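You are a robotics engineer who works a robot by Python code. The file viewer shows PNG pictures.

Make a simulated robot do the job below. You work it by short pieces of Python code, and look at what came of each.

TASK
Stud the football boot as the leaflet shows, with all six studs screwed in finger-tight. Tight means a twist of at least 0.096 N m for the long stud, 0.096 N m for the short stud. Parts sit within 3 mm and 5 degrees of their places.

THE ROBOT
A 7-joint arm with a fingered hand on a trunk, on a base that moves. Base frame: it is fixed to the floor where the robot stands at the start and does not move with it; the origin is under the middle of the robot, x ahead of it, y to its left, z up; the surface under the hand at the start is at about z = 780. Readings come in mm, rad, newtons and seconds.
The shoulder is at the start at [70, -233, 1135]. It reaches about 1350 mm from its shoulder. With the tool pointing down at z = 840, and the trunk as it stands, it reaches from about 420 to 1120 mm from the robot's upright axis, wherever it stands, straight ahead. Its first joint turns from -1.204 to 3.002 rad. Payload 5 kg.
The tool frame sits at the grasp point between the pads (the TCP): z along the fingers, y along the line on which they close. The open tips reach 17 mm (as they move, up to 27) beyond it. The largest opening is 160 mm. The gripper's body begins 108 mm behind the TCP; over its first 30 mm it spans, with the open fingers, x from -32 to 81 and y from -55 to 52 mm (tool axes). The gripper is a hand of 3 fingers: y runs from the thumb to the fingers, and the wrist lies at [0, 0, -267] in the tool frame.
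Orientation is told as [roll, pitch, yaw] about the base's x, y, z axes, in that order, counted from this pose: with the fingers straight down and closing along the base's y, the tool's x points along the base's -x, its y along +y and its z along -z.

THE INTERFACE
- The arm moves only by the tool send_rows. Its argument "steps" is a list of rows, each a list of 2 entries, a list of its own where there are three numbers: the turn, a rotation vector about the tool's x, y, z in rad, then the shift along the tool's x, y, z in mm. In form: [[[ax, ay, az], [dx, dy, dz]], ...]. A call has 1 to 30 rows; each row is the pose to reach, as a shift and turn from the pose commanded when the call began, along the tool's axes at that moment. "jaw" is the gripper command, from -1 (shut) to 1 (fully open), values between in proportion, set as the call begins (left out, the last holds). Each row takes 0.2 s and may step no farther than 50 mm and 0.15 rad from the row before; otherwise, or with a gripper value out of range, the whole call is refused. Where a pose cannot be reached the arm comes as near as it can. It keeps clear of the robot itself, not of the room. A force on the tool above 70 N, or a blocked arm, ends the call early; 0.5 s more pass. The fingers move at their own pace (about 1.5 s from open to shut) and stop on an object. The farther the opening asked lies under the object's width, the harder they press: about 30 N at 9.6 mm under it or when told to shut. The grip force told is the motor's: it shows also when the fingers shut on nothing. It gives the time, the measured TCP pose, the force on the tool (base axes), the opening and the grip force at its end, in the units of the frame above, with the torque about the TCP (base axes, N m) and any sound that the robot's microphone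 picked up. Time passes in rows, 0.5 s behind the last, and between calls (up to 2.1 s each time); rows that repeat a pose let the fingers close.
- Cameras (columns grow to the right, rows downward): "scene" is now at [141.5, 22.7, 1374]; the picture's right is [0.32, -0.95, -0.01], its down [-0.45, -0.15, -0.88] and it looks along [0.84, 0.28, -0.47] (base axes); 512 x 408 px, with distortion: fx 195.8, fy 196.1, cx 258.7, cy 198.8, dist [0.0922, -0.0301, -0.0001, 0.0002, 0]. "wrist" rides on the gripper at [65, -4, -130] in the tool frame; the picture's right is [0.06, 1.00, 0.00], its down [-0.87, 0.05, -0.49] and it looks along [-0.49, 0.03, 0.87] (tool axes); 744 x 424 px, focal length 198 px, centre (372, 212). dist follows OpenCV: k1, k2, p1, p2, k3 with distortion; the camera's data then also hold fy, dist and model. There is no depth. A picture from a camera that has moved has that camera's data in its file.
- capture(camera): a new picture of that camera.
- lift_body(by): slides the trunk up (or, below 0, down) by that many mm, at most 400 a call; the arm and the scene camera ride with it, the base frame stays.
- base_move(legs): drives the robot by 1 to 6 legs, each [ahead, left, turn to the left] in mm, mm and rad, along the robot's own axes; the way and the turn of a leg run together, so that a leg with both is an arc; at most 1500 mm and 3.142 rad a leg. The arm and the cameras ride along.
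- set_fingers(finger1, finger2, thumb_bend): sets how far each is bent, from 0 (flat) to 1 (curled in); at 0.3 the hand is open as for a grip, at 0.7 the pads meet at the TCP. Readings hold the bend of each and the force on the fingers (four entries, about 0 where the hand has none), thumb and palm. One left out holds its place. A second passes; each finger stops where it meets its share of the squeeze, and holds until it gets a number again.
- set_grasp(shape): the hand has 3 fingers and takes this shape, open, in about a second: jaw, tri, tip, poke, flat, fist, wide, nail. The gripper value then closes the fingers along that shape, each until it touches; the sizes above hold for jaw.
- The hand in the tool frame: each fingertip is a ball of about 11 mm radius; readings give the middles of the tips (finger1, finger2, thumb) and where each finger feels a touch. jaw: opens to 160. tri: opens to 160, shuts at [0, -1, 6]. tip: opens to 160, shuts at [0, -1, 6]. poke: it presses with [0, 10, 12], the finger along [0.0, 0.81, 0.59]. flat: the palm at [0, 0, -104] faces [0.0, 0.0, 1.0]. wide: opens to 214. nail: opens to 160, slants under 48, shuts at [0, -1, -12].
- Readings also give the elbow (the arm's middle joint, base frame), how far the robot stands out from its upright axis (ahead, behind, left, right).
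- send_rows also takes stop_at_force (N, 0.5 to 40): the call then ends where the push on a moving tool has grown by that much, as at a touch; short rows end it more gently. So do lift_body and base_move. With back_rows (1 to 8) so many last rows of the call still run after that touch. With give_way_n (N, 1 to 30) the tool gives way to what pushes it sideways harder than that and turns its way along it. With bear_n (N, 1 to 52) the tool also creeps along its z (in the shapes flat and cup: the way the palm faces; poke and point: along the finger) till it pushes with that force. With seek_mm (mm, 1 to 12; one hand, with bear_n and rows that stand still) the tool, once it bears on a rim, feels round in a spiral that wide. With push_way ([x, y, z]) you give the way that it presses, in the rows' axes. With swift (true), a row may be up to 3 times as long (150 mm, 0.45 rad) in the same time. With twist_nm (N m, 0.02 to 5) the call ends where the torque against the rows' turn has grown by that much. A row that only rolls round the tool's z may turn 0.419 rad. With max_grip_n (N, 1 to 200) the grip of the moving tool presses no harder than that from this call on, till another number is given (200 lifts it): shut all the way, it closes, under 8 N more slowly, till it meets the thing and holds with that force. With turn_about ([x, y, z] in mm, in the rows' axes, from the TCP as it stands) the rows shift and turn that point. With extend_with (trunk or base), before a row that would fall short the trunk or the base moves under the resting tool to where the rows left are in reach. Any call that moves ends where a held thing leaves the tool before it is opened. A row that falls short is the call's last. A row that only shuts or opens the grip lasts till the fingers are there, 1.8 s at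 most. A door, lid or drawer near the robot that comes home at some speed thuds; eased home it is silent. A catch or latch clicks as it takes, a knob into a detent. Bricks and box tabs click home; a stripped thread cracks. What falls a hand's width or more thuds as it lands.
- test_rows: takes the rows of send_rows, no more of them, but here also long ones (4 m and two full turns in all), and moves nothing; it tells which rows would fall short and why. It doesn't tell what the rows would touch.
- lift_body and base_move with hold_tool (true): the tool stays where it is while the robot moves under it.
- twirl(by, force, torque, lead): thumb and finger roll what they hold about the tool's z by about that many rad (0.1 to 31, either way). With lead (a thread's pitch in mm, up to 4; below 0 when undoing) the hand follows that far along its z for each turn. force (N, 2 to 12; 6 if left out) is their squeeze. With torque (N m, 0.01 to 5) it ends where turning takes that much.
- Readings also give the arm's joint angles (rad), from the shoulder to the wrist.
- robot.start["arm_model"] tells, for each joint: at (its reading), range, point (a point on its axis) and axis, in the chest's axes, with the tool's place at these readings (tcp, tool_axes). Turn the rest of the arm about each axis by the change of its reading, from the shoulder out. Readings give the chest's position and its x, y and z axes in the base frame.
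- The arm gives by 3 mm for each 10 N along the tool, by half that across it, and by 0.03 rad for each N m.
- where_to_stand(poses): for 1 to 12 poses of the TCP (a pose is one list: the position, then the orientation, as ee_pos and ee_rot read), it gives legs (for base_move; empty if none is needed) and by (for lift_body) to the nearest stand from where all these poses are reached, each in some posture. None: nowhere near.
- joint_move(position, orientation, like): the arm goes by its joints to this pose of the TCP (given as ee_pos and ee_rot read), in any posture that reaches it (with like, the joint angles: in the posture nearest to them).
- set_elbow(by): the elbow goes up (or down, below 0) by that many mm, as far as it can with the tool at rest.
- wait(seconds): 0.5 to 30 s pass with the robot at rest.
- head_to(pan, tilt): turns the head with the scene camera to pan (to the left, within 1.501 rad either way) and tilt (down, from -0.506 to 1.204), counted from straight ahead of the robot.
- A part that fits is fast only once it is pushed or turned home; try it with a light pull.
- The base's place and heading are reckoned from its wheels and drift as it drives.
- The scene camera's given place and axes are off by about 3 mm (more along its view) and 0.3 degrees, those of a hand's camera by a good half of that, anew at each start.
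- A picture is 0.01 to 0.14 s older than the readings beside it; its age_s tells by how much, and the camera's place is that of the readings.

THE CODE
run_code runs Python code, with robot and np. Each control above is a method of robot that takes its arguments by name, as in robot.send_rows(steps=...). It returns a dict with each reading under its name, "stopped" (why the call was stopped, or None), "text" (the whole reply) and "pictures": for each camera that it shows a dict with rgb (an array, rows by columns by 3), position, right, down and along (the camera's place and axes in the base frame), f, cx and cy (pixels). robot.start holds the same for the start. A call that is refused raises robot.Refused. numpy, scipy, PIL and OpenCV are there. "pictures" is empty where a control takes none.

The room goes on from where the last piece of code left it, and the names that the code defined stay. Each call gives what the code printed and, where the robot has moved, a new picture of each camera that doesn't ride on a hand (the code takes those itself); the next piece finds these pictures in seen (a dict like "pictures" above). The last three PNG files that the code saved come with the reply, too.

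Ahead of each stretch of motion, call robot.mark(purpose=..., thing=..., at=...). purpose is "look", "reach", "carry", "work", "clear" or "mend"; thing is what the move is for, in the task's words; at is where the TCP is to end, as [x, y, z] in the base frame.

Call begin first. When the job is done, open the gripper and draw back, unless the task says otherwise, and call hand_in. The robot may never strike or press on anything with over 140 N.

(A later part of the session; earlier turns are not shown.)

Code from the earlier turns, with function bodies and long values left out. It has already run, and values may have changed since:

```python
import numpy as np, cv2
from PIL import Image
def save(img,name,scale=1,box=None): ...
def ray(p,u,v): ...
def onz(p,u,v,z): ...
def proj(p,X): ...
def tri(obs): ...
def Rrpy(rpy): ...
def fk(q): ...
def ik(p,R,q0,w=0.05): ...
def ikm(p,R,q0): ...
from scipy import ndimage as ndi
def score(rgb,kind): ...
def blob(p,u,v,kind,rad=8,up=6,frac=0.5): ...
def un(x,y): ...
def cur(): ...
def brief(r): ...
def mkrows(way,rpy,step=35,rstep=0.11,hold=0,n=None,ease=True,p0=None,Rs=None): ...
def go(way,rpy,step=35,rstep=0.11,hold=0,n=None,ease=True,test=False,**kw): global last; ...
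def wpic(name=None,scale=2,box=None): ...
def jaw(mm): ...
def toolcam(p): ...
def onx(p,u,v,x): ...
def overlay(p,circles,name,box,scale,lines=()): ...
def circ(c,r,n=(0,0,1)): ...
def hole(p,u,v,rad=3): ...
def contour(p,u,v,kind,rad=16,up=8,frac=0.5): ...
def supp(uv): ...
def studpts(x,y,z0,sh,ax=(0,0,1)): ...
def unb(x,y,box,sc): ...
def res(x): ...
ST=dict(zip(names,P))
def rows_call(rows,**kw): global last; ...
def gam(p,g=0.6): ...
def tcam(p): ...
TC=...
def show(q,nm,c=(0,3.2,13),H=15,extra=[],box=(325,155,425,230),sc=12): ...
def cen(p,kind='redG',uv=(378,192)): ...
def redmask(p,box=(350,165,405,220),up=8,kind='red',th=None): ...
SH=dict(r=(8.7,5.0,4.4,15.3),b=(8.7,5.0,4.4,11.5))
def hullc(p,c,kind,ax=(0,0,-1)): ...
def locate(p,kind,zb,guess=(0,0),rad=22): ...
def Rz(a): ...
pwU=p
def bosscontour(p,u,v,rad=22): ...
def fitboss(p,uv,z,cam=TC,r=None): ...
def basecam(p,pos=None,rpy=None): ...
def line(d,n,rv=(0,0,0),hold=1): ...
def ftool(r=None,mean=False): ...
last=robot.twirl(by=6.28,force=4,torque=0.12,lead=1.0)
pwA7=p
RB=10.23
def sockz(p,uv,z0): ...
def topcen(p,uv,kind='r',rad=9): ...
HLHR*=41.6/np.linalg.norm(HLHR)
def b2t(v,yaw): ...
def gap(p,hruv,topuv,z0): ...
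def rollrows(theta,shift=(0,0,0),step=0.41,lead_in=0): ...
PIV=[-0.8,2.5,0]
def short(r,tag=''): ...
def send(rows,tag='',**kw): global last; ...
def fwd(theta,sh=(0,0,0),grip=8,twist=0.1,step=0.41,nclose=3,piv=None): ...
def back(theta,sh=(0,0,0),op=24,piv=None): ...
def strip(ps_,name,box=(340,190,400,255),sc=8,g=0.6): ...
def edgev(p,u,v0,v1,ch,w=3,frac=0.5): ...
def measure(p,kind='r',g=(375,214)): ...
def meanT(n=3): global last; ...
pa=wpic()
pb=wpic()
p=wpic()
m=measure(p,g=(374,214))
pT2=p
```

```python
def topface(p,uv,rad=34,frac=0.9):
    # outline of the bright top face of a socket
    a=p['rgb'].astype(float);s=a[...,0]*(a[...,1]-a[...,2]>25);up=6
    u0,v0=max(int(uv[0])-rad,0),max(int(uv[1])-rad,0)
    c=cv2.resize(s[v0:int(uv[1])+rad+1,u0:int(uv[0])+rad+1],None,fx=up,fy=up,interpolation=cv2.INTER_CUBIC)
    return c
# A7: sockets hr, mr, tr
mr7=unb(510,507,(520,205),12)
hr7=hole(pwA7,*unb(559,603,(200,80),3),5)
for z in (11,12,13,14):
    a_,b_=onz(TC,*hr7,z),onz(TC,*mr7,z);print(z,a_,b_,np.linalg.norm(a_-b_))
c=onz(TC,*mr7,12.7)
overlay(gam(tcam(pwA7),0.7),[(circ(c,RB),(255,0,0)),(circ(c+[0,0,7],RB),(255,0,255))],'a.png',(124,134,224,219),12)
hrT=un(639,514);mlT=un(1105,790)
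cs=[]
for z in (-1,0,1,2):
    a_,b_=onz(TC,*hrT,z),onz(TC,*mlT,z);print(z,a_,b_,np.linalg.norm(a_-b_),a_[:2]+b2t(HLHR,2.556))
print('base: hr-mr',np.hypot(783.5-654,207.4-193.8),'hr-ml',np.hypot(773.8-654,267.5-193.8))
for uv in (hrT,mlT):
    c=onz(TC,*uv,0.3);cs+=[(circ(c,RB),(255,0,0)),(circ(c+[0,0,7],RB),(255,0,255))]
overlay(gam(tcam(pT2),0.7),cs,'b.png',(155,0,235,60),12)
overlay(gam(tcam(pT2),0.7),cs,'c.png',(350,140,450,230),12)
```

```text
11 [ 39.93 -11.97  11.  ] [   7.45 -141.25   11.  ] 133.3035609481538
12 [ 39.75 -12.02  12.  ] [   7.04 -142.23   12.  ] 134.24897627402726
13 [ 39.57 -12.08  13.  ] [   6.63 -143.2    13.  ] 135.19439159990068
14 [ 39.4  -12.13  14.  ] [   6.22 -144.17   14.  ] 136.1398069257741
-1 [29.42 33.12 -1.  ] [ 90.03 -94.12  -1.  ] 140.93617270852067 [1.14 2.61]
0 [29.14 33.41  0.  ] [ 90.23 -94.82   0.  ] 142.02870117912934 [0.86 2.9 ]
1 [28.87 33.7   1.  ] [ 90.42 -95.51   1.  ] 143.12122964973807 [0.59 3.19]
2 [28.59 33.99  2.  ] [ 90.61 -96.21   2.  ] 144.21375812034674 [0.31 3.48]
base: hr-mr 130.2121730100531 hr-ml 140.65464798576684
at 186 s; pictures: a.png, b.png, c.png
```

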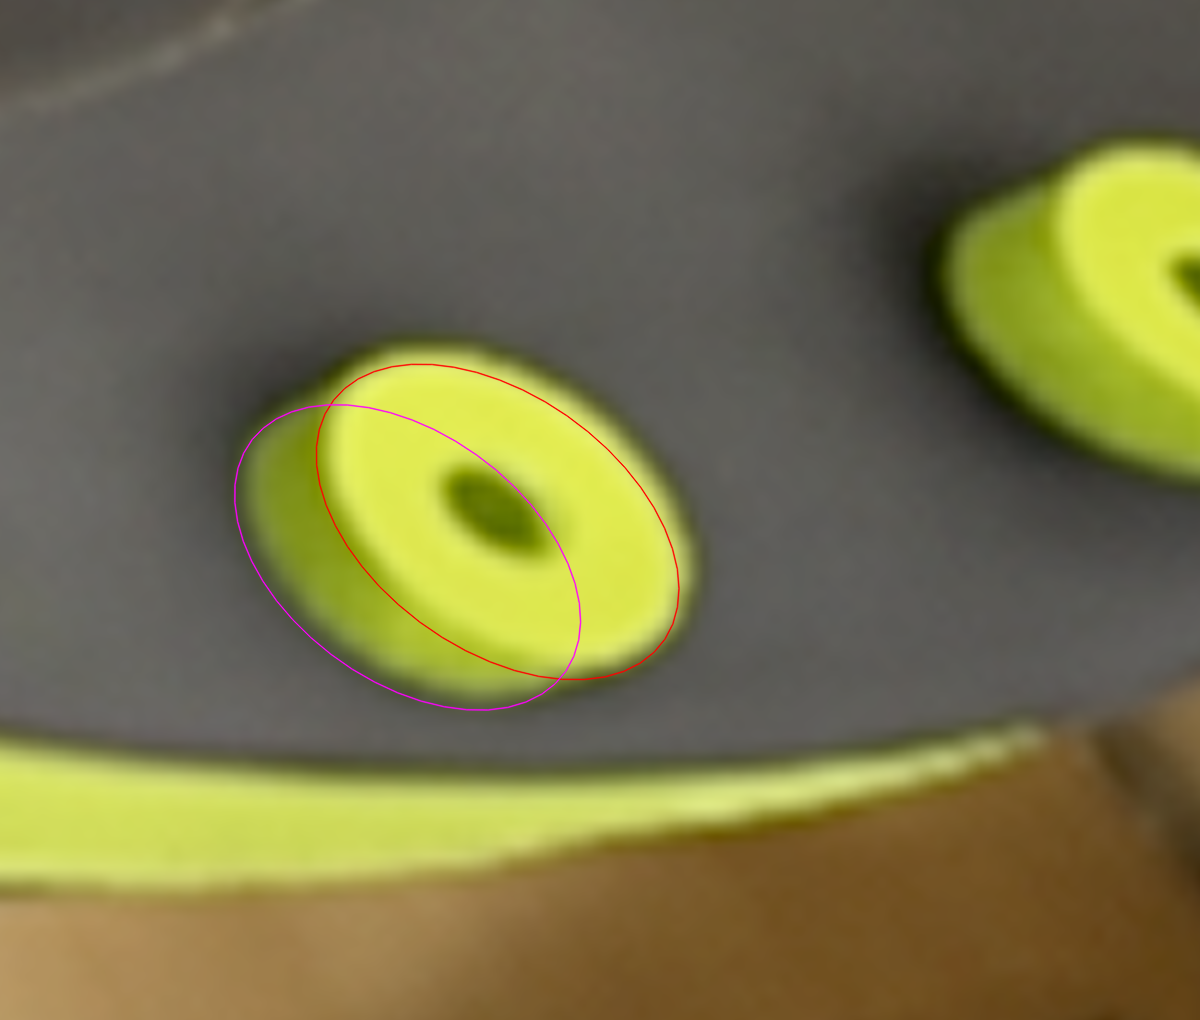

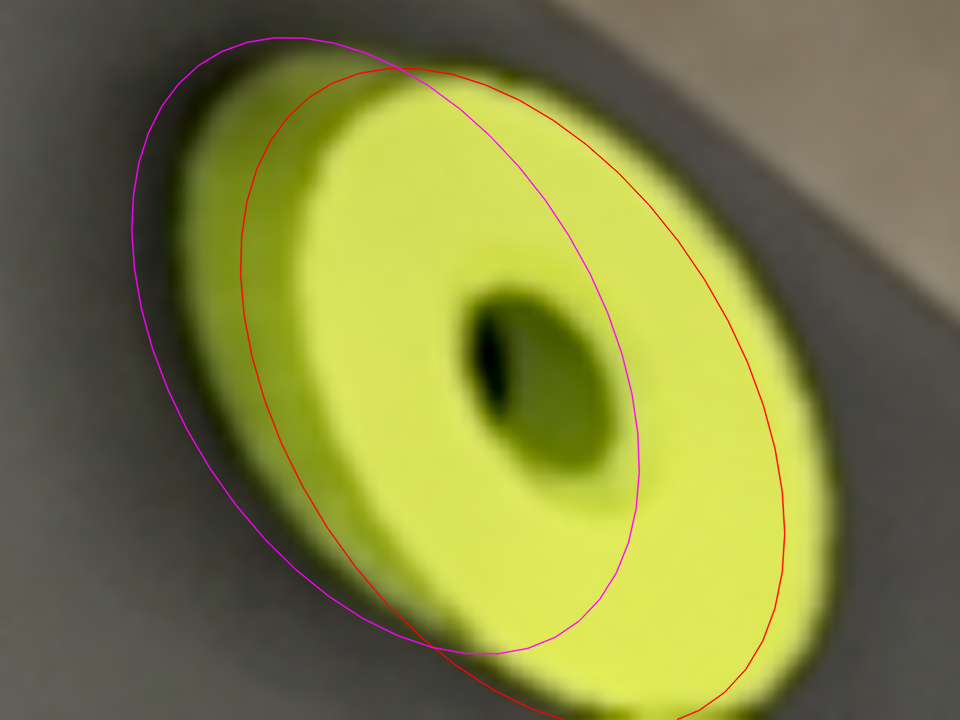

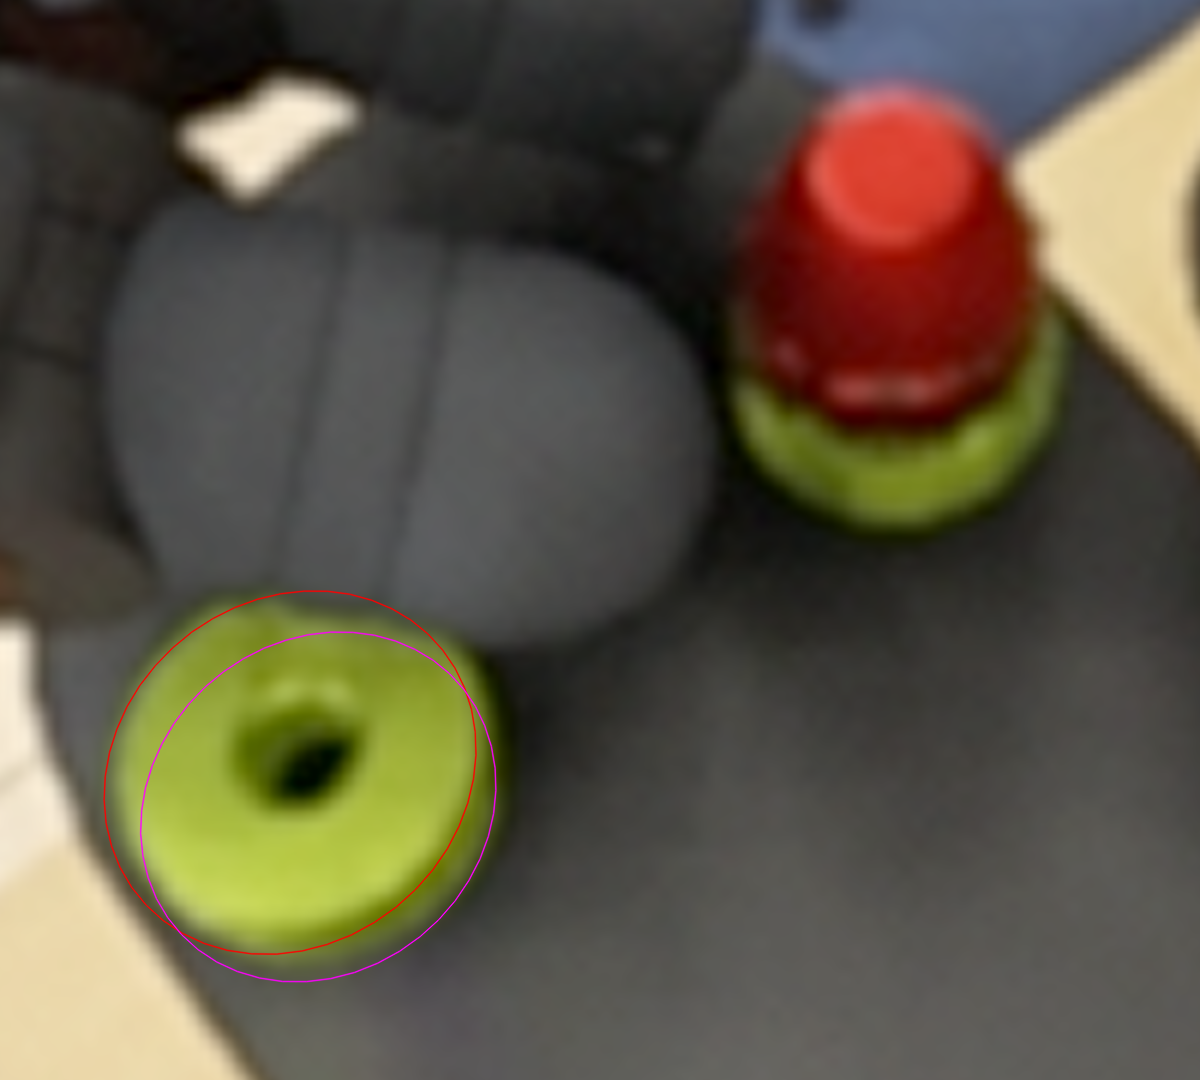

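```python
send([[[0,0,0],[0,0.7,-0.6]]]*5,'grip',jaw=-1,max_grip_n=22)
print(last['fingertips'],last['touch'] if 'touch' in last else None, [k for k in last.keys()])
pa=wpic();strip([pa],'a.png')
```

```text
grip t 188.2 pos [650.2, 238.7, 972.5] yaw 2.556 j7 -1.581 Ft [-1.52 -2.83 -0.07] Tz 0.0 op 1.6 ff 22.0 [5.8, 9.8, 13.7] tipsy [8.5, 11.6, -14.3] ['mean force: [0.18, 1.47, 0.05]', 'touch: [[6.5, 5.0, -10.1], [-9.0, 5.1, -4.8], [-0.3, -5.1, -5.9]]']
[[15.3, 8.5, -14.6], [-15.5, 11.6, -11.6], [-0.3, -14.3, -14.0]] [[6.5, 5.0, -10.1], [-9.0, 5.1, -4.8], [-0.3, -5.1, -5.9]] ['stopped', 'text', 't', 'ee_pos', 'ee_rot', 'wrist_force', 'mean force', 'ft_torque', 'opening', 'finger_force', 'shape', 'bend', 'finger forces', 'fingertips', 'touch', 'joint angles', 'elbow', "joints allow a turn about the tool's z of", 'trunk travel left (down, up)', 'robot x, y, heading', 'stands out', 'chest position', 'chest axes', 'head pan, tilt', 'pictures']
at 188 s; pictures: scene, a.png
```

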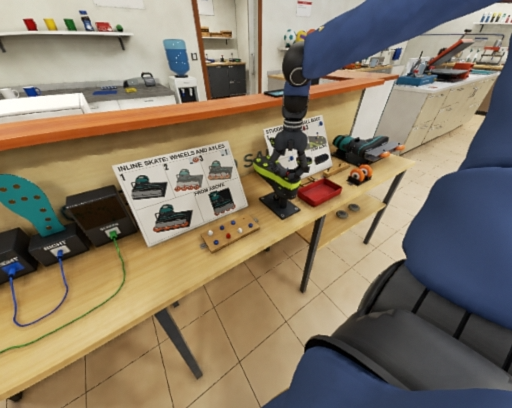

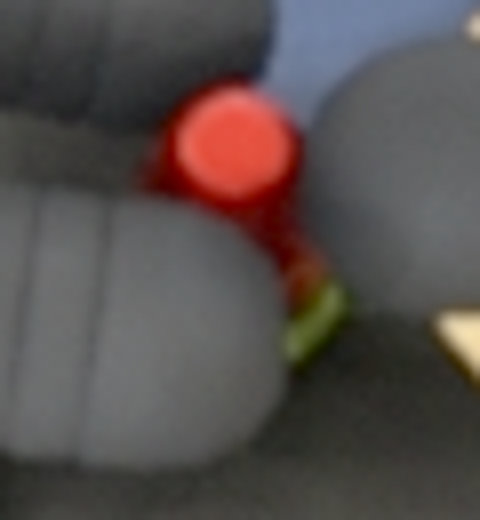

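```python
send([[[0,0,0.04*i],[0,0,-0.3]] for i in range(1,21)],'tight',twist_nm=0.15,turn_about=PIV)
print(last['ft_torque'],last['ee_rot'],last['fingertips'])
pb=wpic()
meanT(2);print(last['touch'])
strip([pa,pb],'a.png')
```

```text
tight t 193.9 pos [653.3, 238.1, 975.2] yaw 1.761 j7 -0.805 Ft [ -5.25 -13.65  -3.6 ] Tz 0.05 op 0.1 ff 22.2 [9.6, 6.6, 23.9] tipsy [-0.2, 0.9, -11.0] ['touch: [[7.5, -0.6, -10.5], [-8.1, -0.6, -10.8], [0.3, -3.4, -4.7]]']
[-0.04, 0.04, 0.05] [-0.004, -0.008, 1.761] [[15.0, -0.2, -15.0], [-14.7, 0.9, -14.9], [-0.3, -11.0, -13.0]]
T [[-0.03, -0.01], [0.04, 0.03], [0.04, 0.06]] F [ -5.75 -14.08  -3.04]
[[7.8, -0.7, -9.8], [-8.5, -1.1, -11.0], [-0.1, -3.6, -4.7]]
at 195 s; pictures: scene, a.png
```

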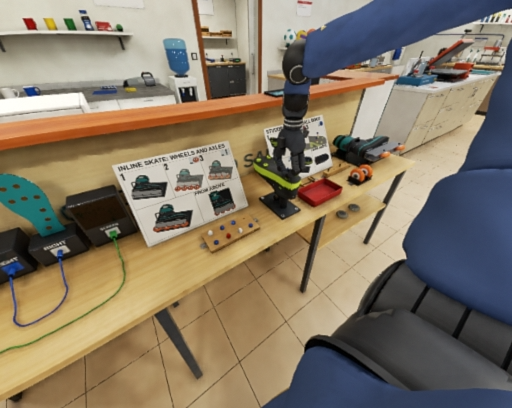

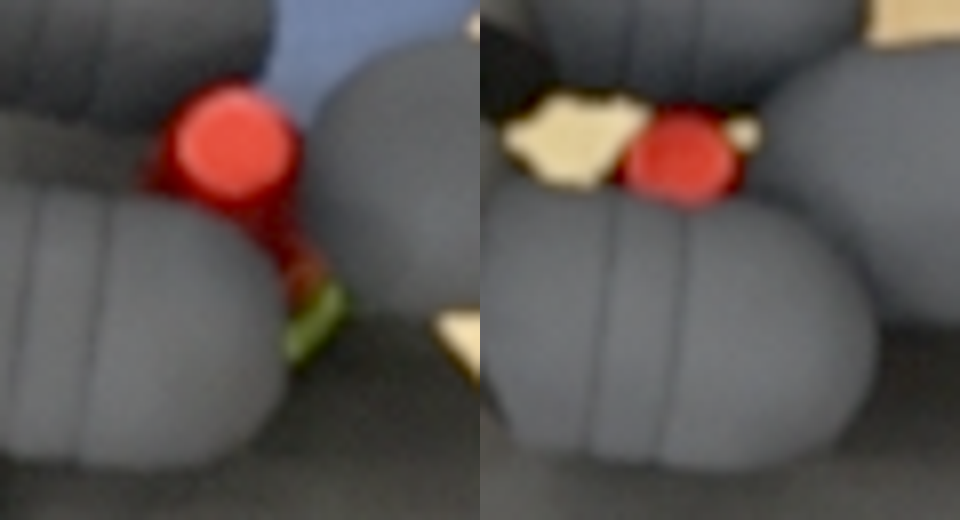

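```python
robot.mark(purpose="mend",thing="long stud (red): regrip on its collar to tighten it",at=[650,238,986])
send([[[0,0,0],[0,0,0]],[[0,0,0],[0,0,0]],[[0,0,0],[0,0,-8]],[[0,0,0],[0,0,-22]],[[0,0,0],[0,0,-34]]],'up',jaw=jaw(40),max_grip_n=14)
last=robot.set_grasp(shape='tip');short(last)
p=wpic('b.png',3,(200,80,560,400));pT3=p
s=sockz(p,proj(TC,[41.6,0,37])[0] if False else max([(score(p['rgb'],'lime')[v-4:v+5,u-4:u+5].mean(),(u,v)) for u in range(340,400,3) for v in range(95,140,3)])[1],37)
print(s,s[:2]+b2t(HLHR,last['ee_rot'][2]))
print(locate(p,'r',s[2]))
```

```text
up t 198.3 pos [651.1, 237.0, 1006.9] yaw 1.758 j7 -0.824 Ft [ 0.94 -0.13  0.09] Tz -0.01 op 40.6 ff 0.0 [0.0, 0.0, 0.0] tipsy [31.2, 31.6, -32.5] []
 t 199.2 pos [651.1, 237.3, 1006.8] yaw 1.758 j7 -0.822 Ft [-0.43  0.12 -0.1 ] Tz -0.01 op 159.2 ff 0.1 [0.1, 0.0, 0.1] tipsy [89.5, 89.5, -91.5] []
[41.75  3.24 36.99] [0.16 2.19]
(array([-2.01,  1.97]), array([ 0.9 , -0.85,  1.6 , -2.63]))
at 199 s; pictures: scene, b.png
```

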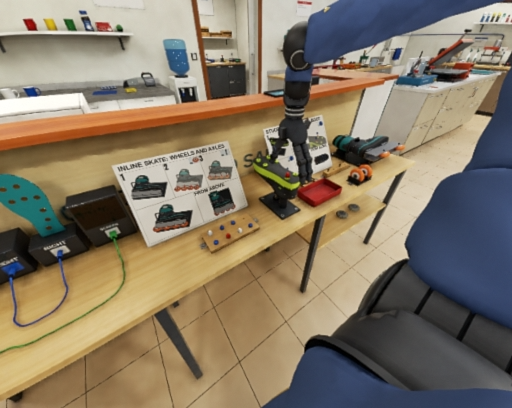

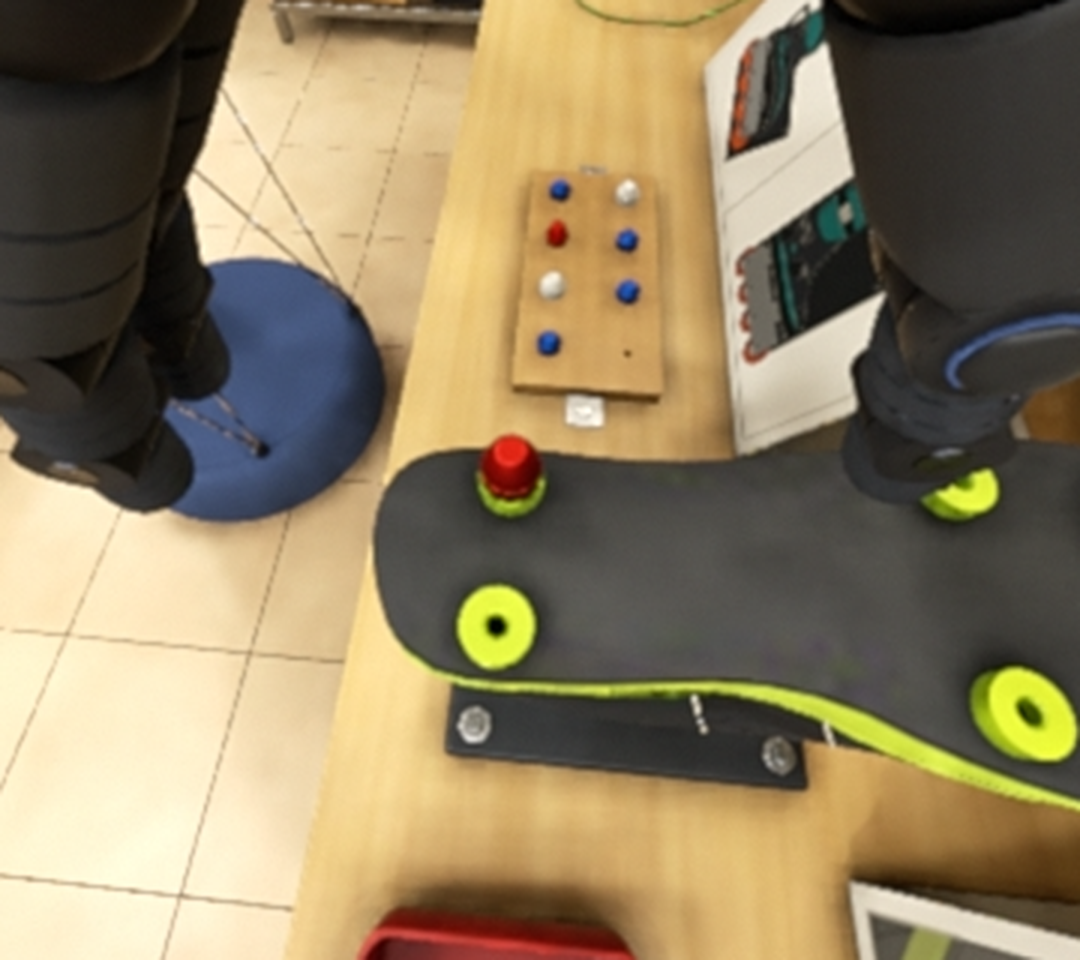

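```python
rows=[[[0,0,0],[-0.3*min(1,z/10),0.1,z]] for z in (1,3,5,7,9,12,15,19,22,22)]
send(rows,'down',jaw=jaw(24))
p=wpic();pT4=p
s=sockz(p,proj(TC,[41.6,3,15])[0],15)
print(s,s[:2]+b2t(HLHR,last['ee_rot'][2]))
c=np.r_[s[:2]+b2t(HLHR,last['ee_rot'][2]),s[2]]
show(p,'a.png',c=c,H=17,box=(325,145,425,225),sc=12,extra=[(circ(c,RB),(255,0,255)),(circ(c+[0,0,7.2],RB),(255,0,255))])
```

```text
down t 201.7 pos [651.2, 238.0, 985.2] yaw 1.758 j7 -0.806 Ft [-0.47 -0.19  0.2 ] Tz 0.01 op 27.8 ff 8.5 [0.1, 0.0, 0.2] tipsy [22.2, 21.0, -27.1] []
[43.07  2.83 14.94] [1.48 1.78]
at 202 s; pictures: scene, a.png
```

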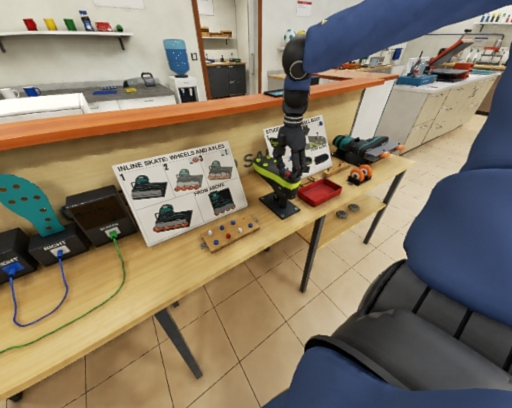

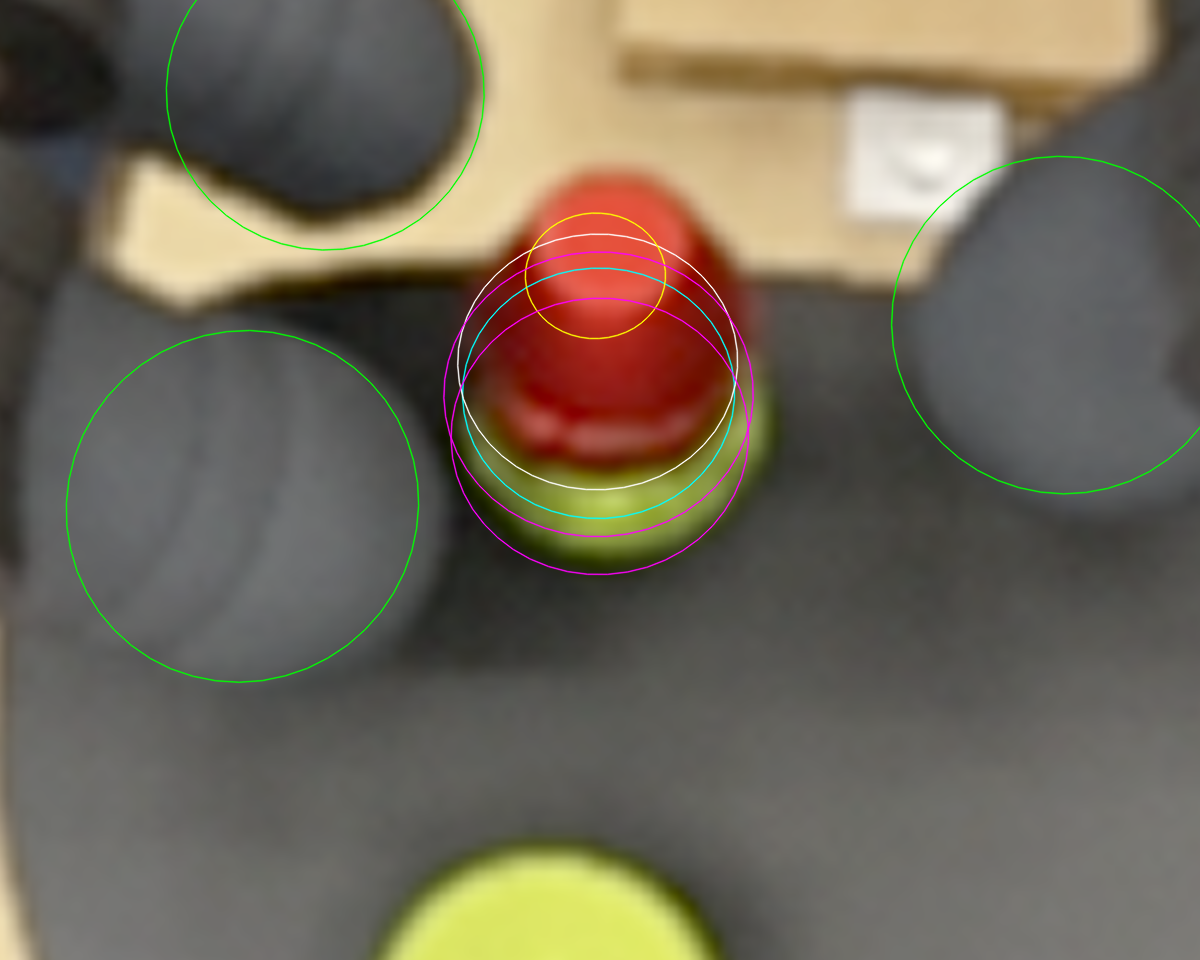

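```python
robot.mark(purpose="work",thing="long stud (red): tighten it in the left heel socket",at=[651,238,985])
send([[[0,0,0],[0.6,-0.7,0.3]]]*5,'grip',jaw=-1,max_grip_n=14)
print(last['fingertips']);pa=wpic()
if all(t is not None and t[2]<12.5 for t in last['touch']):
    send([[[0,0,0.04*i],[0,0,0]] for i in range(1,16)],'tight',twist_nm=0.15,turn_about=PIV)
    print(last['ft_torque'],last['ee_rot'],last['fingertips'])
    meanT(2)
pb=wpic()
strip([pa,pb],'a.png',box=(335,195,405,265),sc=10)
```

```text
grip t 203.4 pos [650.7, 236.9, 983.5] yaw 1.758 j7 -0.808 Ft [-0.17 -1.25  0.1 ] Tz -0.01 op 6.6 ff 9.5 [3.7, 4.2, 8.8] tipsy [11.9, 13.7, -15.7] ['mean force: [0.54, 0.19, -0.31]', 'touch: [[6.4, 8.6, 6.0], [-7.8, 7.8, 6.2], [-0.1, -6.0, 4.9]]']
[[15.2, 11.9, 5.4], [-15.5, 13.7, 5.5], [0.3, -15.7, 3.5]]
tight t 207.4 pos [652.3, 237.2, 983.0] yaw 1.361 j7 -0.421 Ft [-0.97 -2.66  0.31] Tz 0.16 op 5.2 ff 14.0 [11.6, 6.7, 13.2] tipsy [8.7, 10.6, -15.7] ['touch: [[7.7, 5.8, 7.0], [-8.8, 6.8, 6.6], [0.9, -4.9, 3.8]]', 'stopped in row 11: the torque grew by the amount asked; the commanded pose is now the measured one']
[0.0, 0.0, 0.16] [0.001, -0.012, 1.361] [[14.8, 8.7, 4.6], [-15.5, 10.6, 5.6], [0.3, -15.7, 3.5]]
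T [[0.02, -0.01], [0.04, -0.02], [0.16, 0.13]] F [-0.81 -2.56  0.08]
at 208 s; pictures: scene, a.png
```

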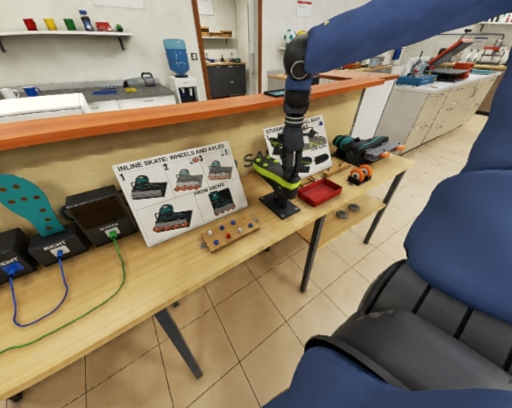

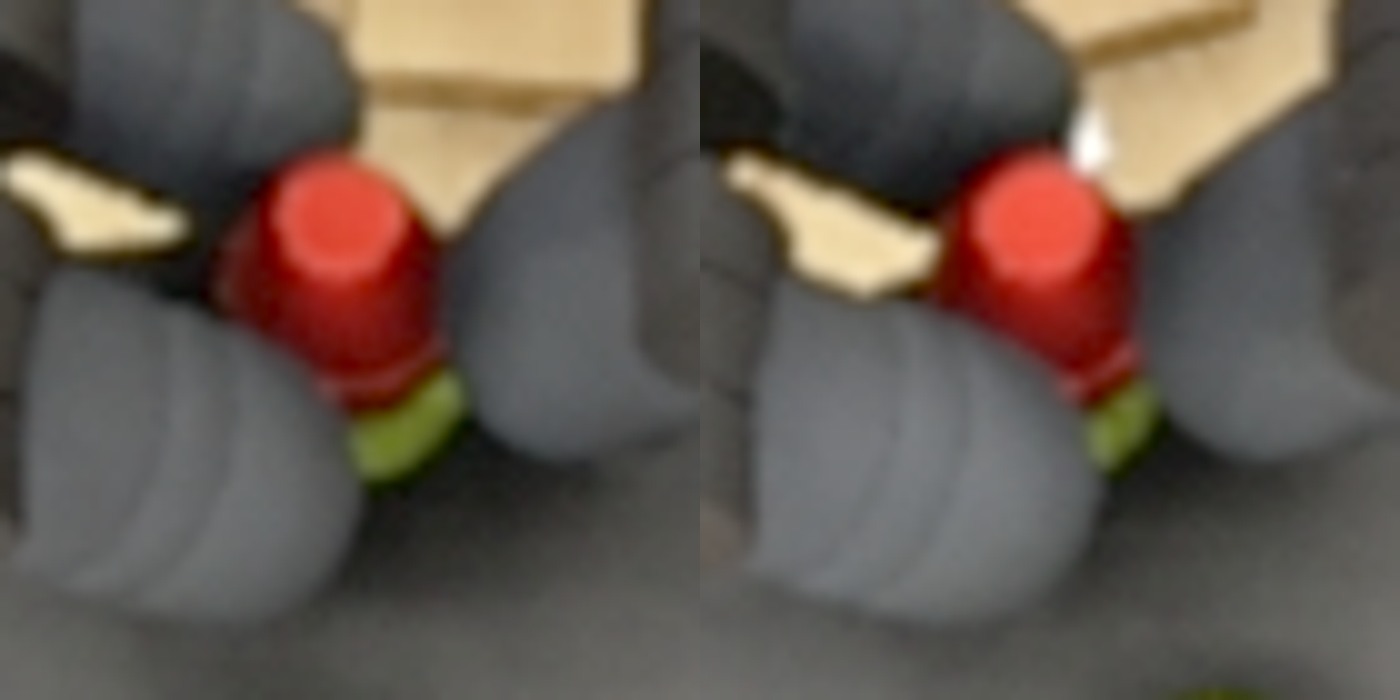

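```python
robot.mark(purpose="clear",thing="long stud (red) in the left heel socket",at=[651,238,1018])
send([[[0,0,0],[0,0,0]],[[0,0,0],[0,0,-3]],[[0,0,0],[0,0,-14]],[[0,0,0],[0,0,-30]]],'up',jaw=jaw(26))
robot.mark(purpose="reach",thing="second long stud (red) in the rack",at=[614,502,800])
rows=mkrows([[640,320,1015],[628,385,950],[622,410,885]],[0,0,-0.6],rstep=0.135,hold=1)
print(len(rows),robot.test_rows(steps=rows)['text'])
send(rows,'go')
p=wpic('b.png',2);pV1=p
print(proj(basecam(p),[648.5,236.5,975]))
u,v=proj(basecam(p),[648.5,236.5,975])[0]
x0,y0=743.5-u,423.5-v
save(np.rot90(gam(p,0.7)['rgb'],2),'a.png',7,(int(x0-80),max(0,int(y0-70)),int(x0+80),int(y0+70)))
```

```text
up t 210.6 pos [650.6, 236.0, 1013.5] yaw 1.358 j7 -0.436 Ft [0.22 0.06 0.1 ] Tz 0.0 op 27.3 ff 0.2 [0.0, 0.1, 0.0] tipsy [22.5, 24.2, -25.0] []
20 every row is in reach
fingertips at the last pose, as now bent (base frame): [[623.0, 438.0, 879.0], [649.0, 422.0, 879.0], [609.0, 390.0, 880.0]]
go t 214.7 pos [622.3, 410.6, 885.3] yaw -0.601 j7 1.967 Ft [ 0.36 -0.37  0.2 ] Tz -0.01 op 27.3 ff 0.1 [0.0, 0.0, 0.1] tipsy [22.5, 24.2, -25.0] []
[[150.27 431.55]]
at 215 s; pictures: scene, b.png, a.png
```

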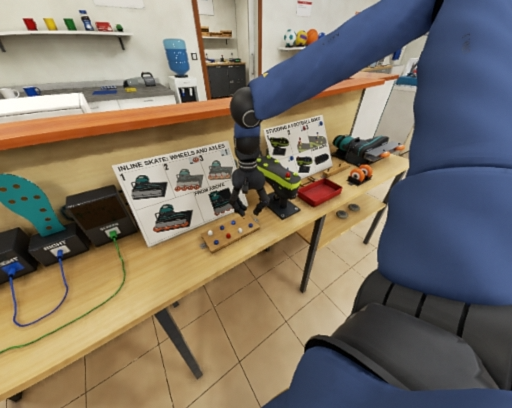

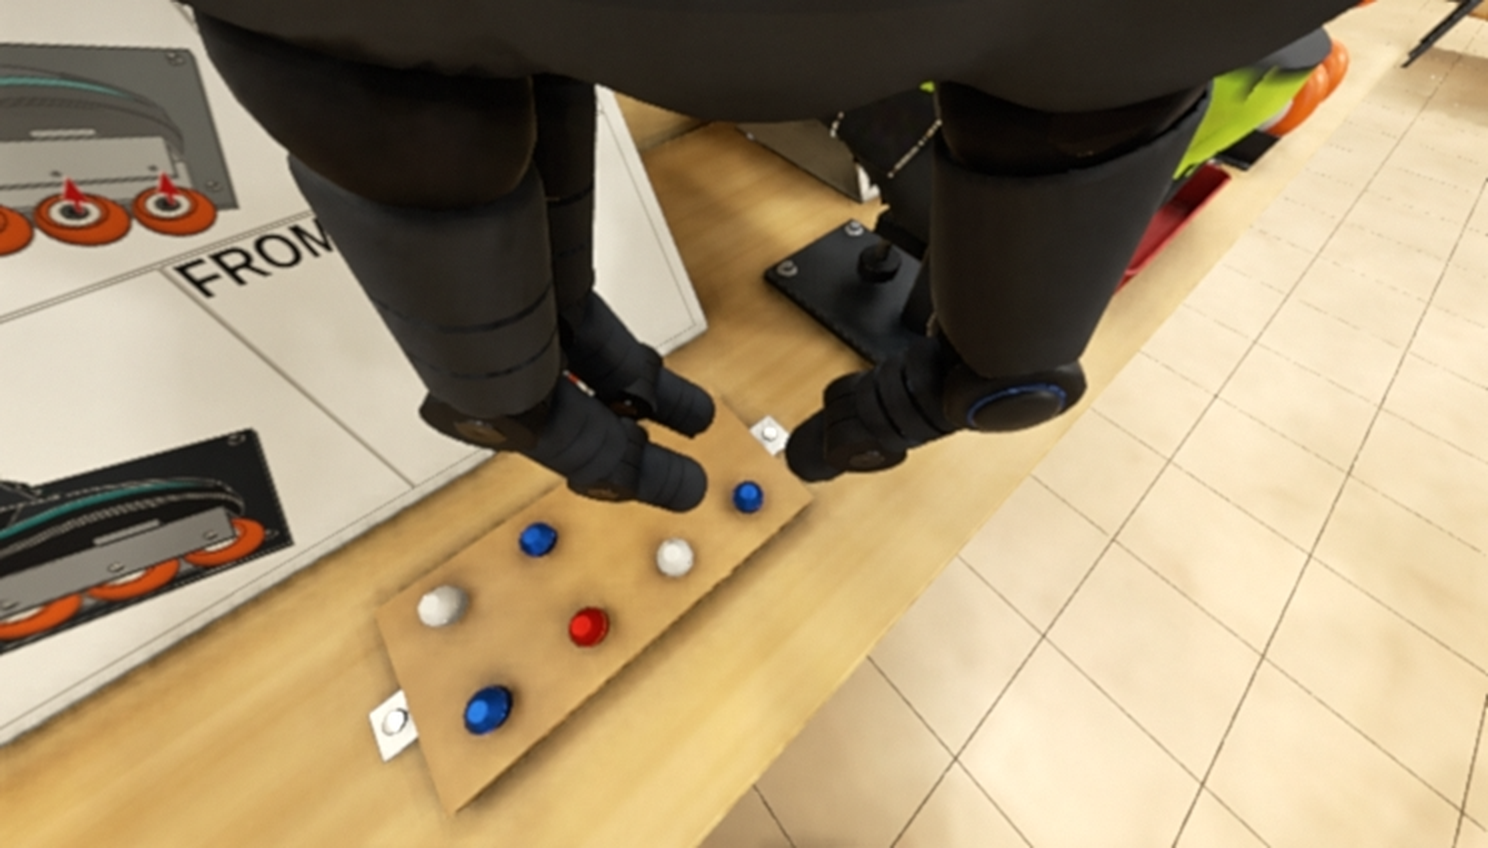

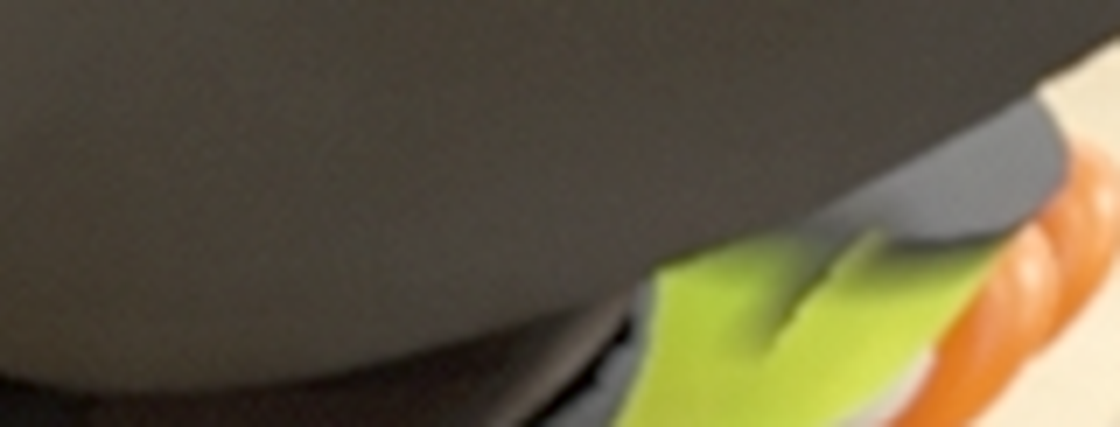

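```python
def camat(pos,yaw):
    R=Rrpy([0,0,yaw]);q=dict(TC);q['position']=np.array(pos)+R@TC['position']
    for k in('right','down','along'): q[k]=R@TC[k]
    return q
for pos in ([620,425,885],[618,440,890],[620,425,900]):
    for yaw in (-0.4,-0.3,-0.2,-0.1):
        c=camat(pos,yaw);d=np.array([648.5,236.5,973])-c['position']
        print(pos,yaw,(np.array([743.5,423.5])-proj(c,[[648.5,236.5,971],[648.5,236.5,991]])).round(0).tolist(),'elev',np.degrees(np.arctan2(-d[2],np.hypot(*d[:2]))).round(1))
```

```text
[620, 425, 885] -0.4 [[665.0, 15.0], [718.0, -40.0]] elev 10.4
[620, 425, 885] -0.3 [[704.0, 28.0], [769.0, -30.0]] elev 10.6
[620, 425, 885] -0.2 [[747.0, 43.0], [829.0, -18.0]] elev 10.9
[620, 425, 885] -0.1 [[796.0, 62.0], [900.0, -2.0]] elev 11.2
[618, 440, 890] -0.4 [[669.0, 22.0], [718.0, -28.0]] elev 10.9
[618, 440, 890] -0.3 [[708.0, 35.0], [769.0, -17.0]] elev 11.2
[618, 440, 890] -0.2 [[752.0, 51.0], [829.0, -4.0]] elev 11.4
[618, 440, 890] -0.1 [[802.0, 71.0], [900.0, 14.0]] elev 11.7
[620, 425, 900] -0.4 [[635.0, 47.0], [677.0, 3.0]] elev 14.0
[620, 425, 900] -0.3 [[667.0, 60.0], [718.0, 15.0]] elev 14.3
[620, 425, 900] -0.2 [[702.0, 76.0], [764.0, 30.0]] elev 14.6
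[620, 425, 900] -0.1 [[741.0, 96.0], [818.0, 48.0]] elev 15.0
at 215 s; pictures: none, as the robot has not moved
```

```python
robot.mark(purpose="look",thing="long stud (red) on the heel: is it flush",at=[620,430,903])
send(mkrows([[620,430,903]],[0,0,-0.27],rstep=0.135,hold=1),'go')
p=wpic();pV2=p
u,v=proj(basecam(p),[648.5,236.5,975])[0]
x0,y0=743.5-u,423.5-v;print(x0,y0)
save(np.rot90(gam(p,0.8)['rgb'],2),'a.png',7,(600,0,744,130))
# rectified view looking straight at the stud
def rect(p,target,name,half=32,n=900,g=0.8):
    c=basecam(p);w=np.array(target)-c['position'];D=np.linalg.norm(w);w/=D
    r=np.cross(w,[0,0,1]);r/=np.linalg.norm(r);d=np.cross(w,r)
    s=np.linspace(-half,half,n);X=np.array(target)+s[None,:,None]*r+s[:,None,None]*d
    uv=proj(c,X.reshape(-1,3)).reshape(n,n,2).astype(np.float32)
    im=cv2.remap(np.ascontiguousarray(gam(p,g)['rgb']),uv[...,0],uv[...,1],cv2.INTER_CUBIC)
    for k in range(-30,31,5):
        y=int((k+half)/(2*half)*n);cv2.line(im,(0,y),(25 if k%10==0 else 12,y),(0,255,255),2)
    Image.fromarray(im).save(name);print('elev',np.degrees(np.arcsin(-w[2])),'px/mm',n/2/half)
rect(p,[648.5,236.5,975],'b.png')
```

```text
go t 215.9 pos [618.8, 431.0, 903.6] yaw -0.268 j7 1.681 Ft [-0.1   0.03  0.3 ] Tz 0.04 op 27.3 ff 0.0 [0.0, 0.0, 0.1] tipsy [22.5, 24.2, -25.0] []
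683.0437832616083 64.97364711099459
elev 14.563373921473831 px/mm 14.0625
at 216 s; pictures: scene, a.png, b.png
```

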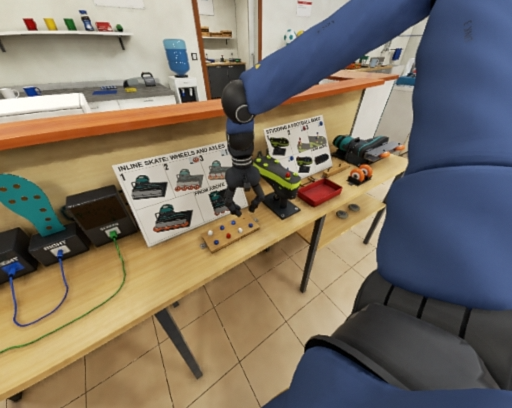

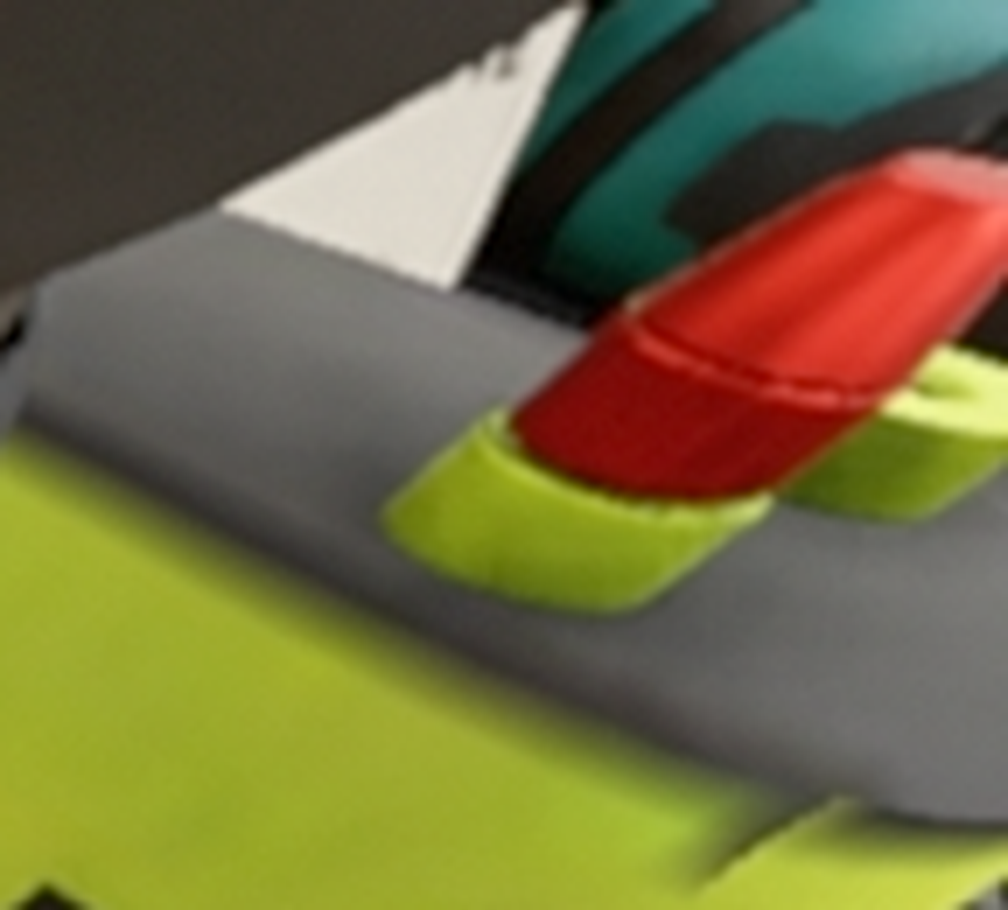

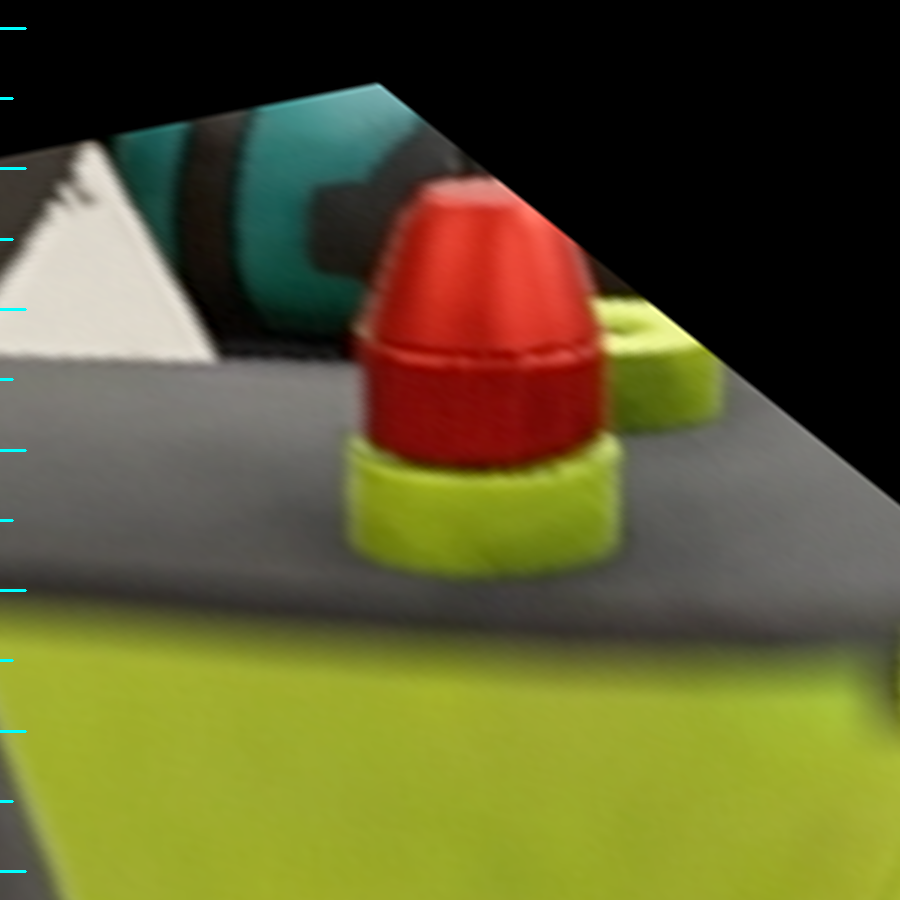

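```python
HS=dict(r=18.0,b=14.7)
ZR=794.0
BIAS=np.array([2.6,1.9])
GR=np.array([0.7,1.3])
def t2b(v,yaw): return (Rrpy([0,0,yaw])@np.r_[v[:2],0])[:2]
def findtop(p,kind,zb,guess=GR):
    g=proj(TC,[*guess,zb-HS[kind]])[0]
    a=p['rgb'].astype(float);s=(a[...,0] if kind=='r' else a[...,2])*(score(p['rgb'],'red' if kind=='r' else 'blue')>80)
    s=ndi.uniform_filter(s,9);u0,v0=int(g[0])-12,int(g[1])-12
    j=np.unravel_index(np.argmax(s[v0:v0+25,u0:u0+25]),(25,25))
    t,d=topcen(p,(u0+j[1],v0+j[0]),kind)
    return onz(TC,*t,zb-HS[kind])[:2],d,t
def showstud(p,xy,zb,kind,name,box=(335,170,415,245),sc=12):
    c=np.r_[xy,zb]
    overlay(gam(tcam(p)),[(circ(c,8.8),(0,255,255)),(circ(c-[0,0,7.8],8.8),(255,255,255)),(circ(c-[0,0,HS[kind]],4.5),(255,255,0))],name,box,sc)
print('check U',findtop(pwU,'r',-1.3))
robot.mark(purpose="reach",thing="second long stud (red) in the rack",at=[614,503,794])
last=robot.set_grasp(shape='nail');short(last)
yaw=-0.6;tgt=ST['r2']+BIAS-t2b(GR,yaw)
rows=mkrows([[tgt[0]+1,tgt[1]-12,865],[*tgt,838],[*tgt,804]],[0,0,yaw],n=11,hold=1)
send(rows,'go',jaw=jaw(26),max_grip_n=12)
p=wpic('b.png',3,(220,100,530,350));pP=p
zb=basecam(p)['e'][2]-ZR
xy,d,t=findtop(p,'r',zb);print(zb,xy,d)
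showstud(p,xy,zb,'r','a.png')
```

```text
check U (array([2.03, 1.2 ]), np.float64(12.684074782892905), array([373.12, 213.58]))
 t 216.8 pos [618.9, 430.8, 903.5] yaw -0.27 j7 1.682 Ft [ 0.27  0.24 -0.4 ] Tz -0.01 op 158.1 ff 0.1 [0.1, 0.1, 0.0] tipsy [87.5, 86.9, -90.1] []
go t 219.7 pos [614.4, 501.3, 804.1] yaw -0.597 j7 2.15 Ft [-1.16  0.43  0.4 ] Tz 0.01 op 25.7 ff 0.0 [0.0, 0.1, 0.1] tipsy [22.6, 23.3, -24.7] []
10.30496816472396 [ 3.97 -0.4 ] 13.362333320989269
at 220 s; pictures: scene, b.png, a.png
```

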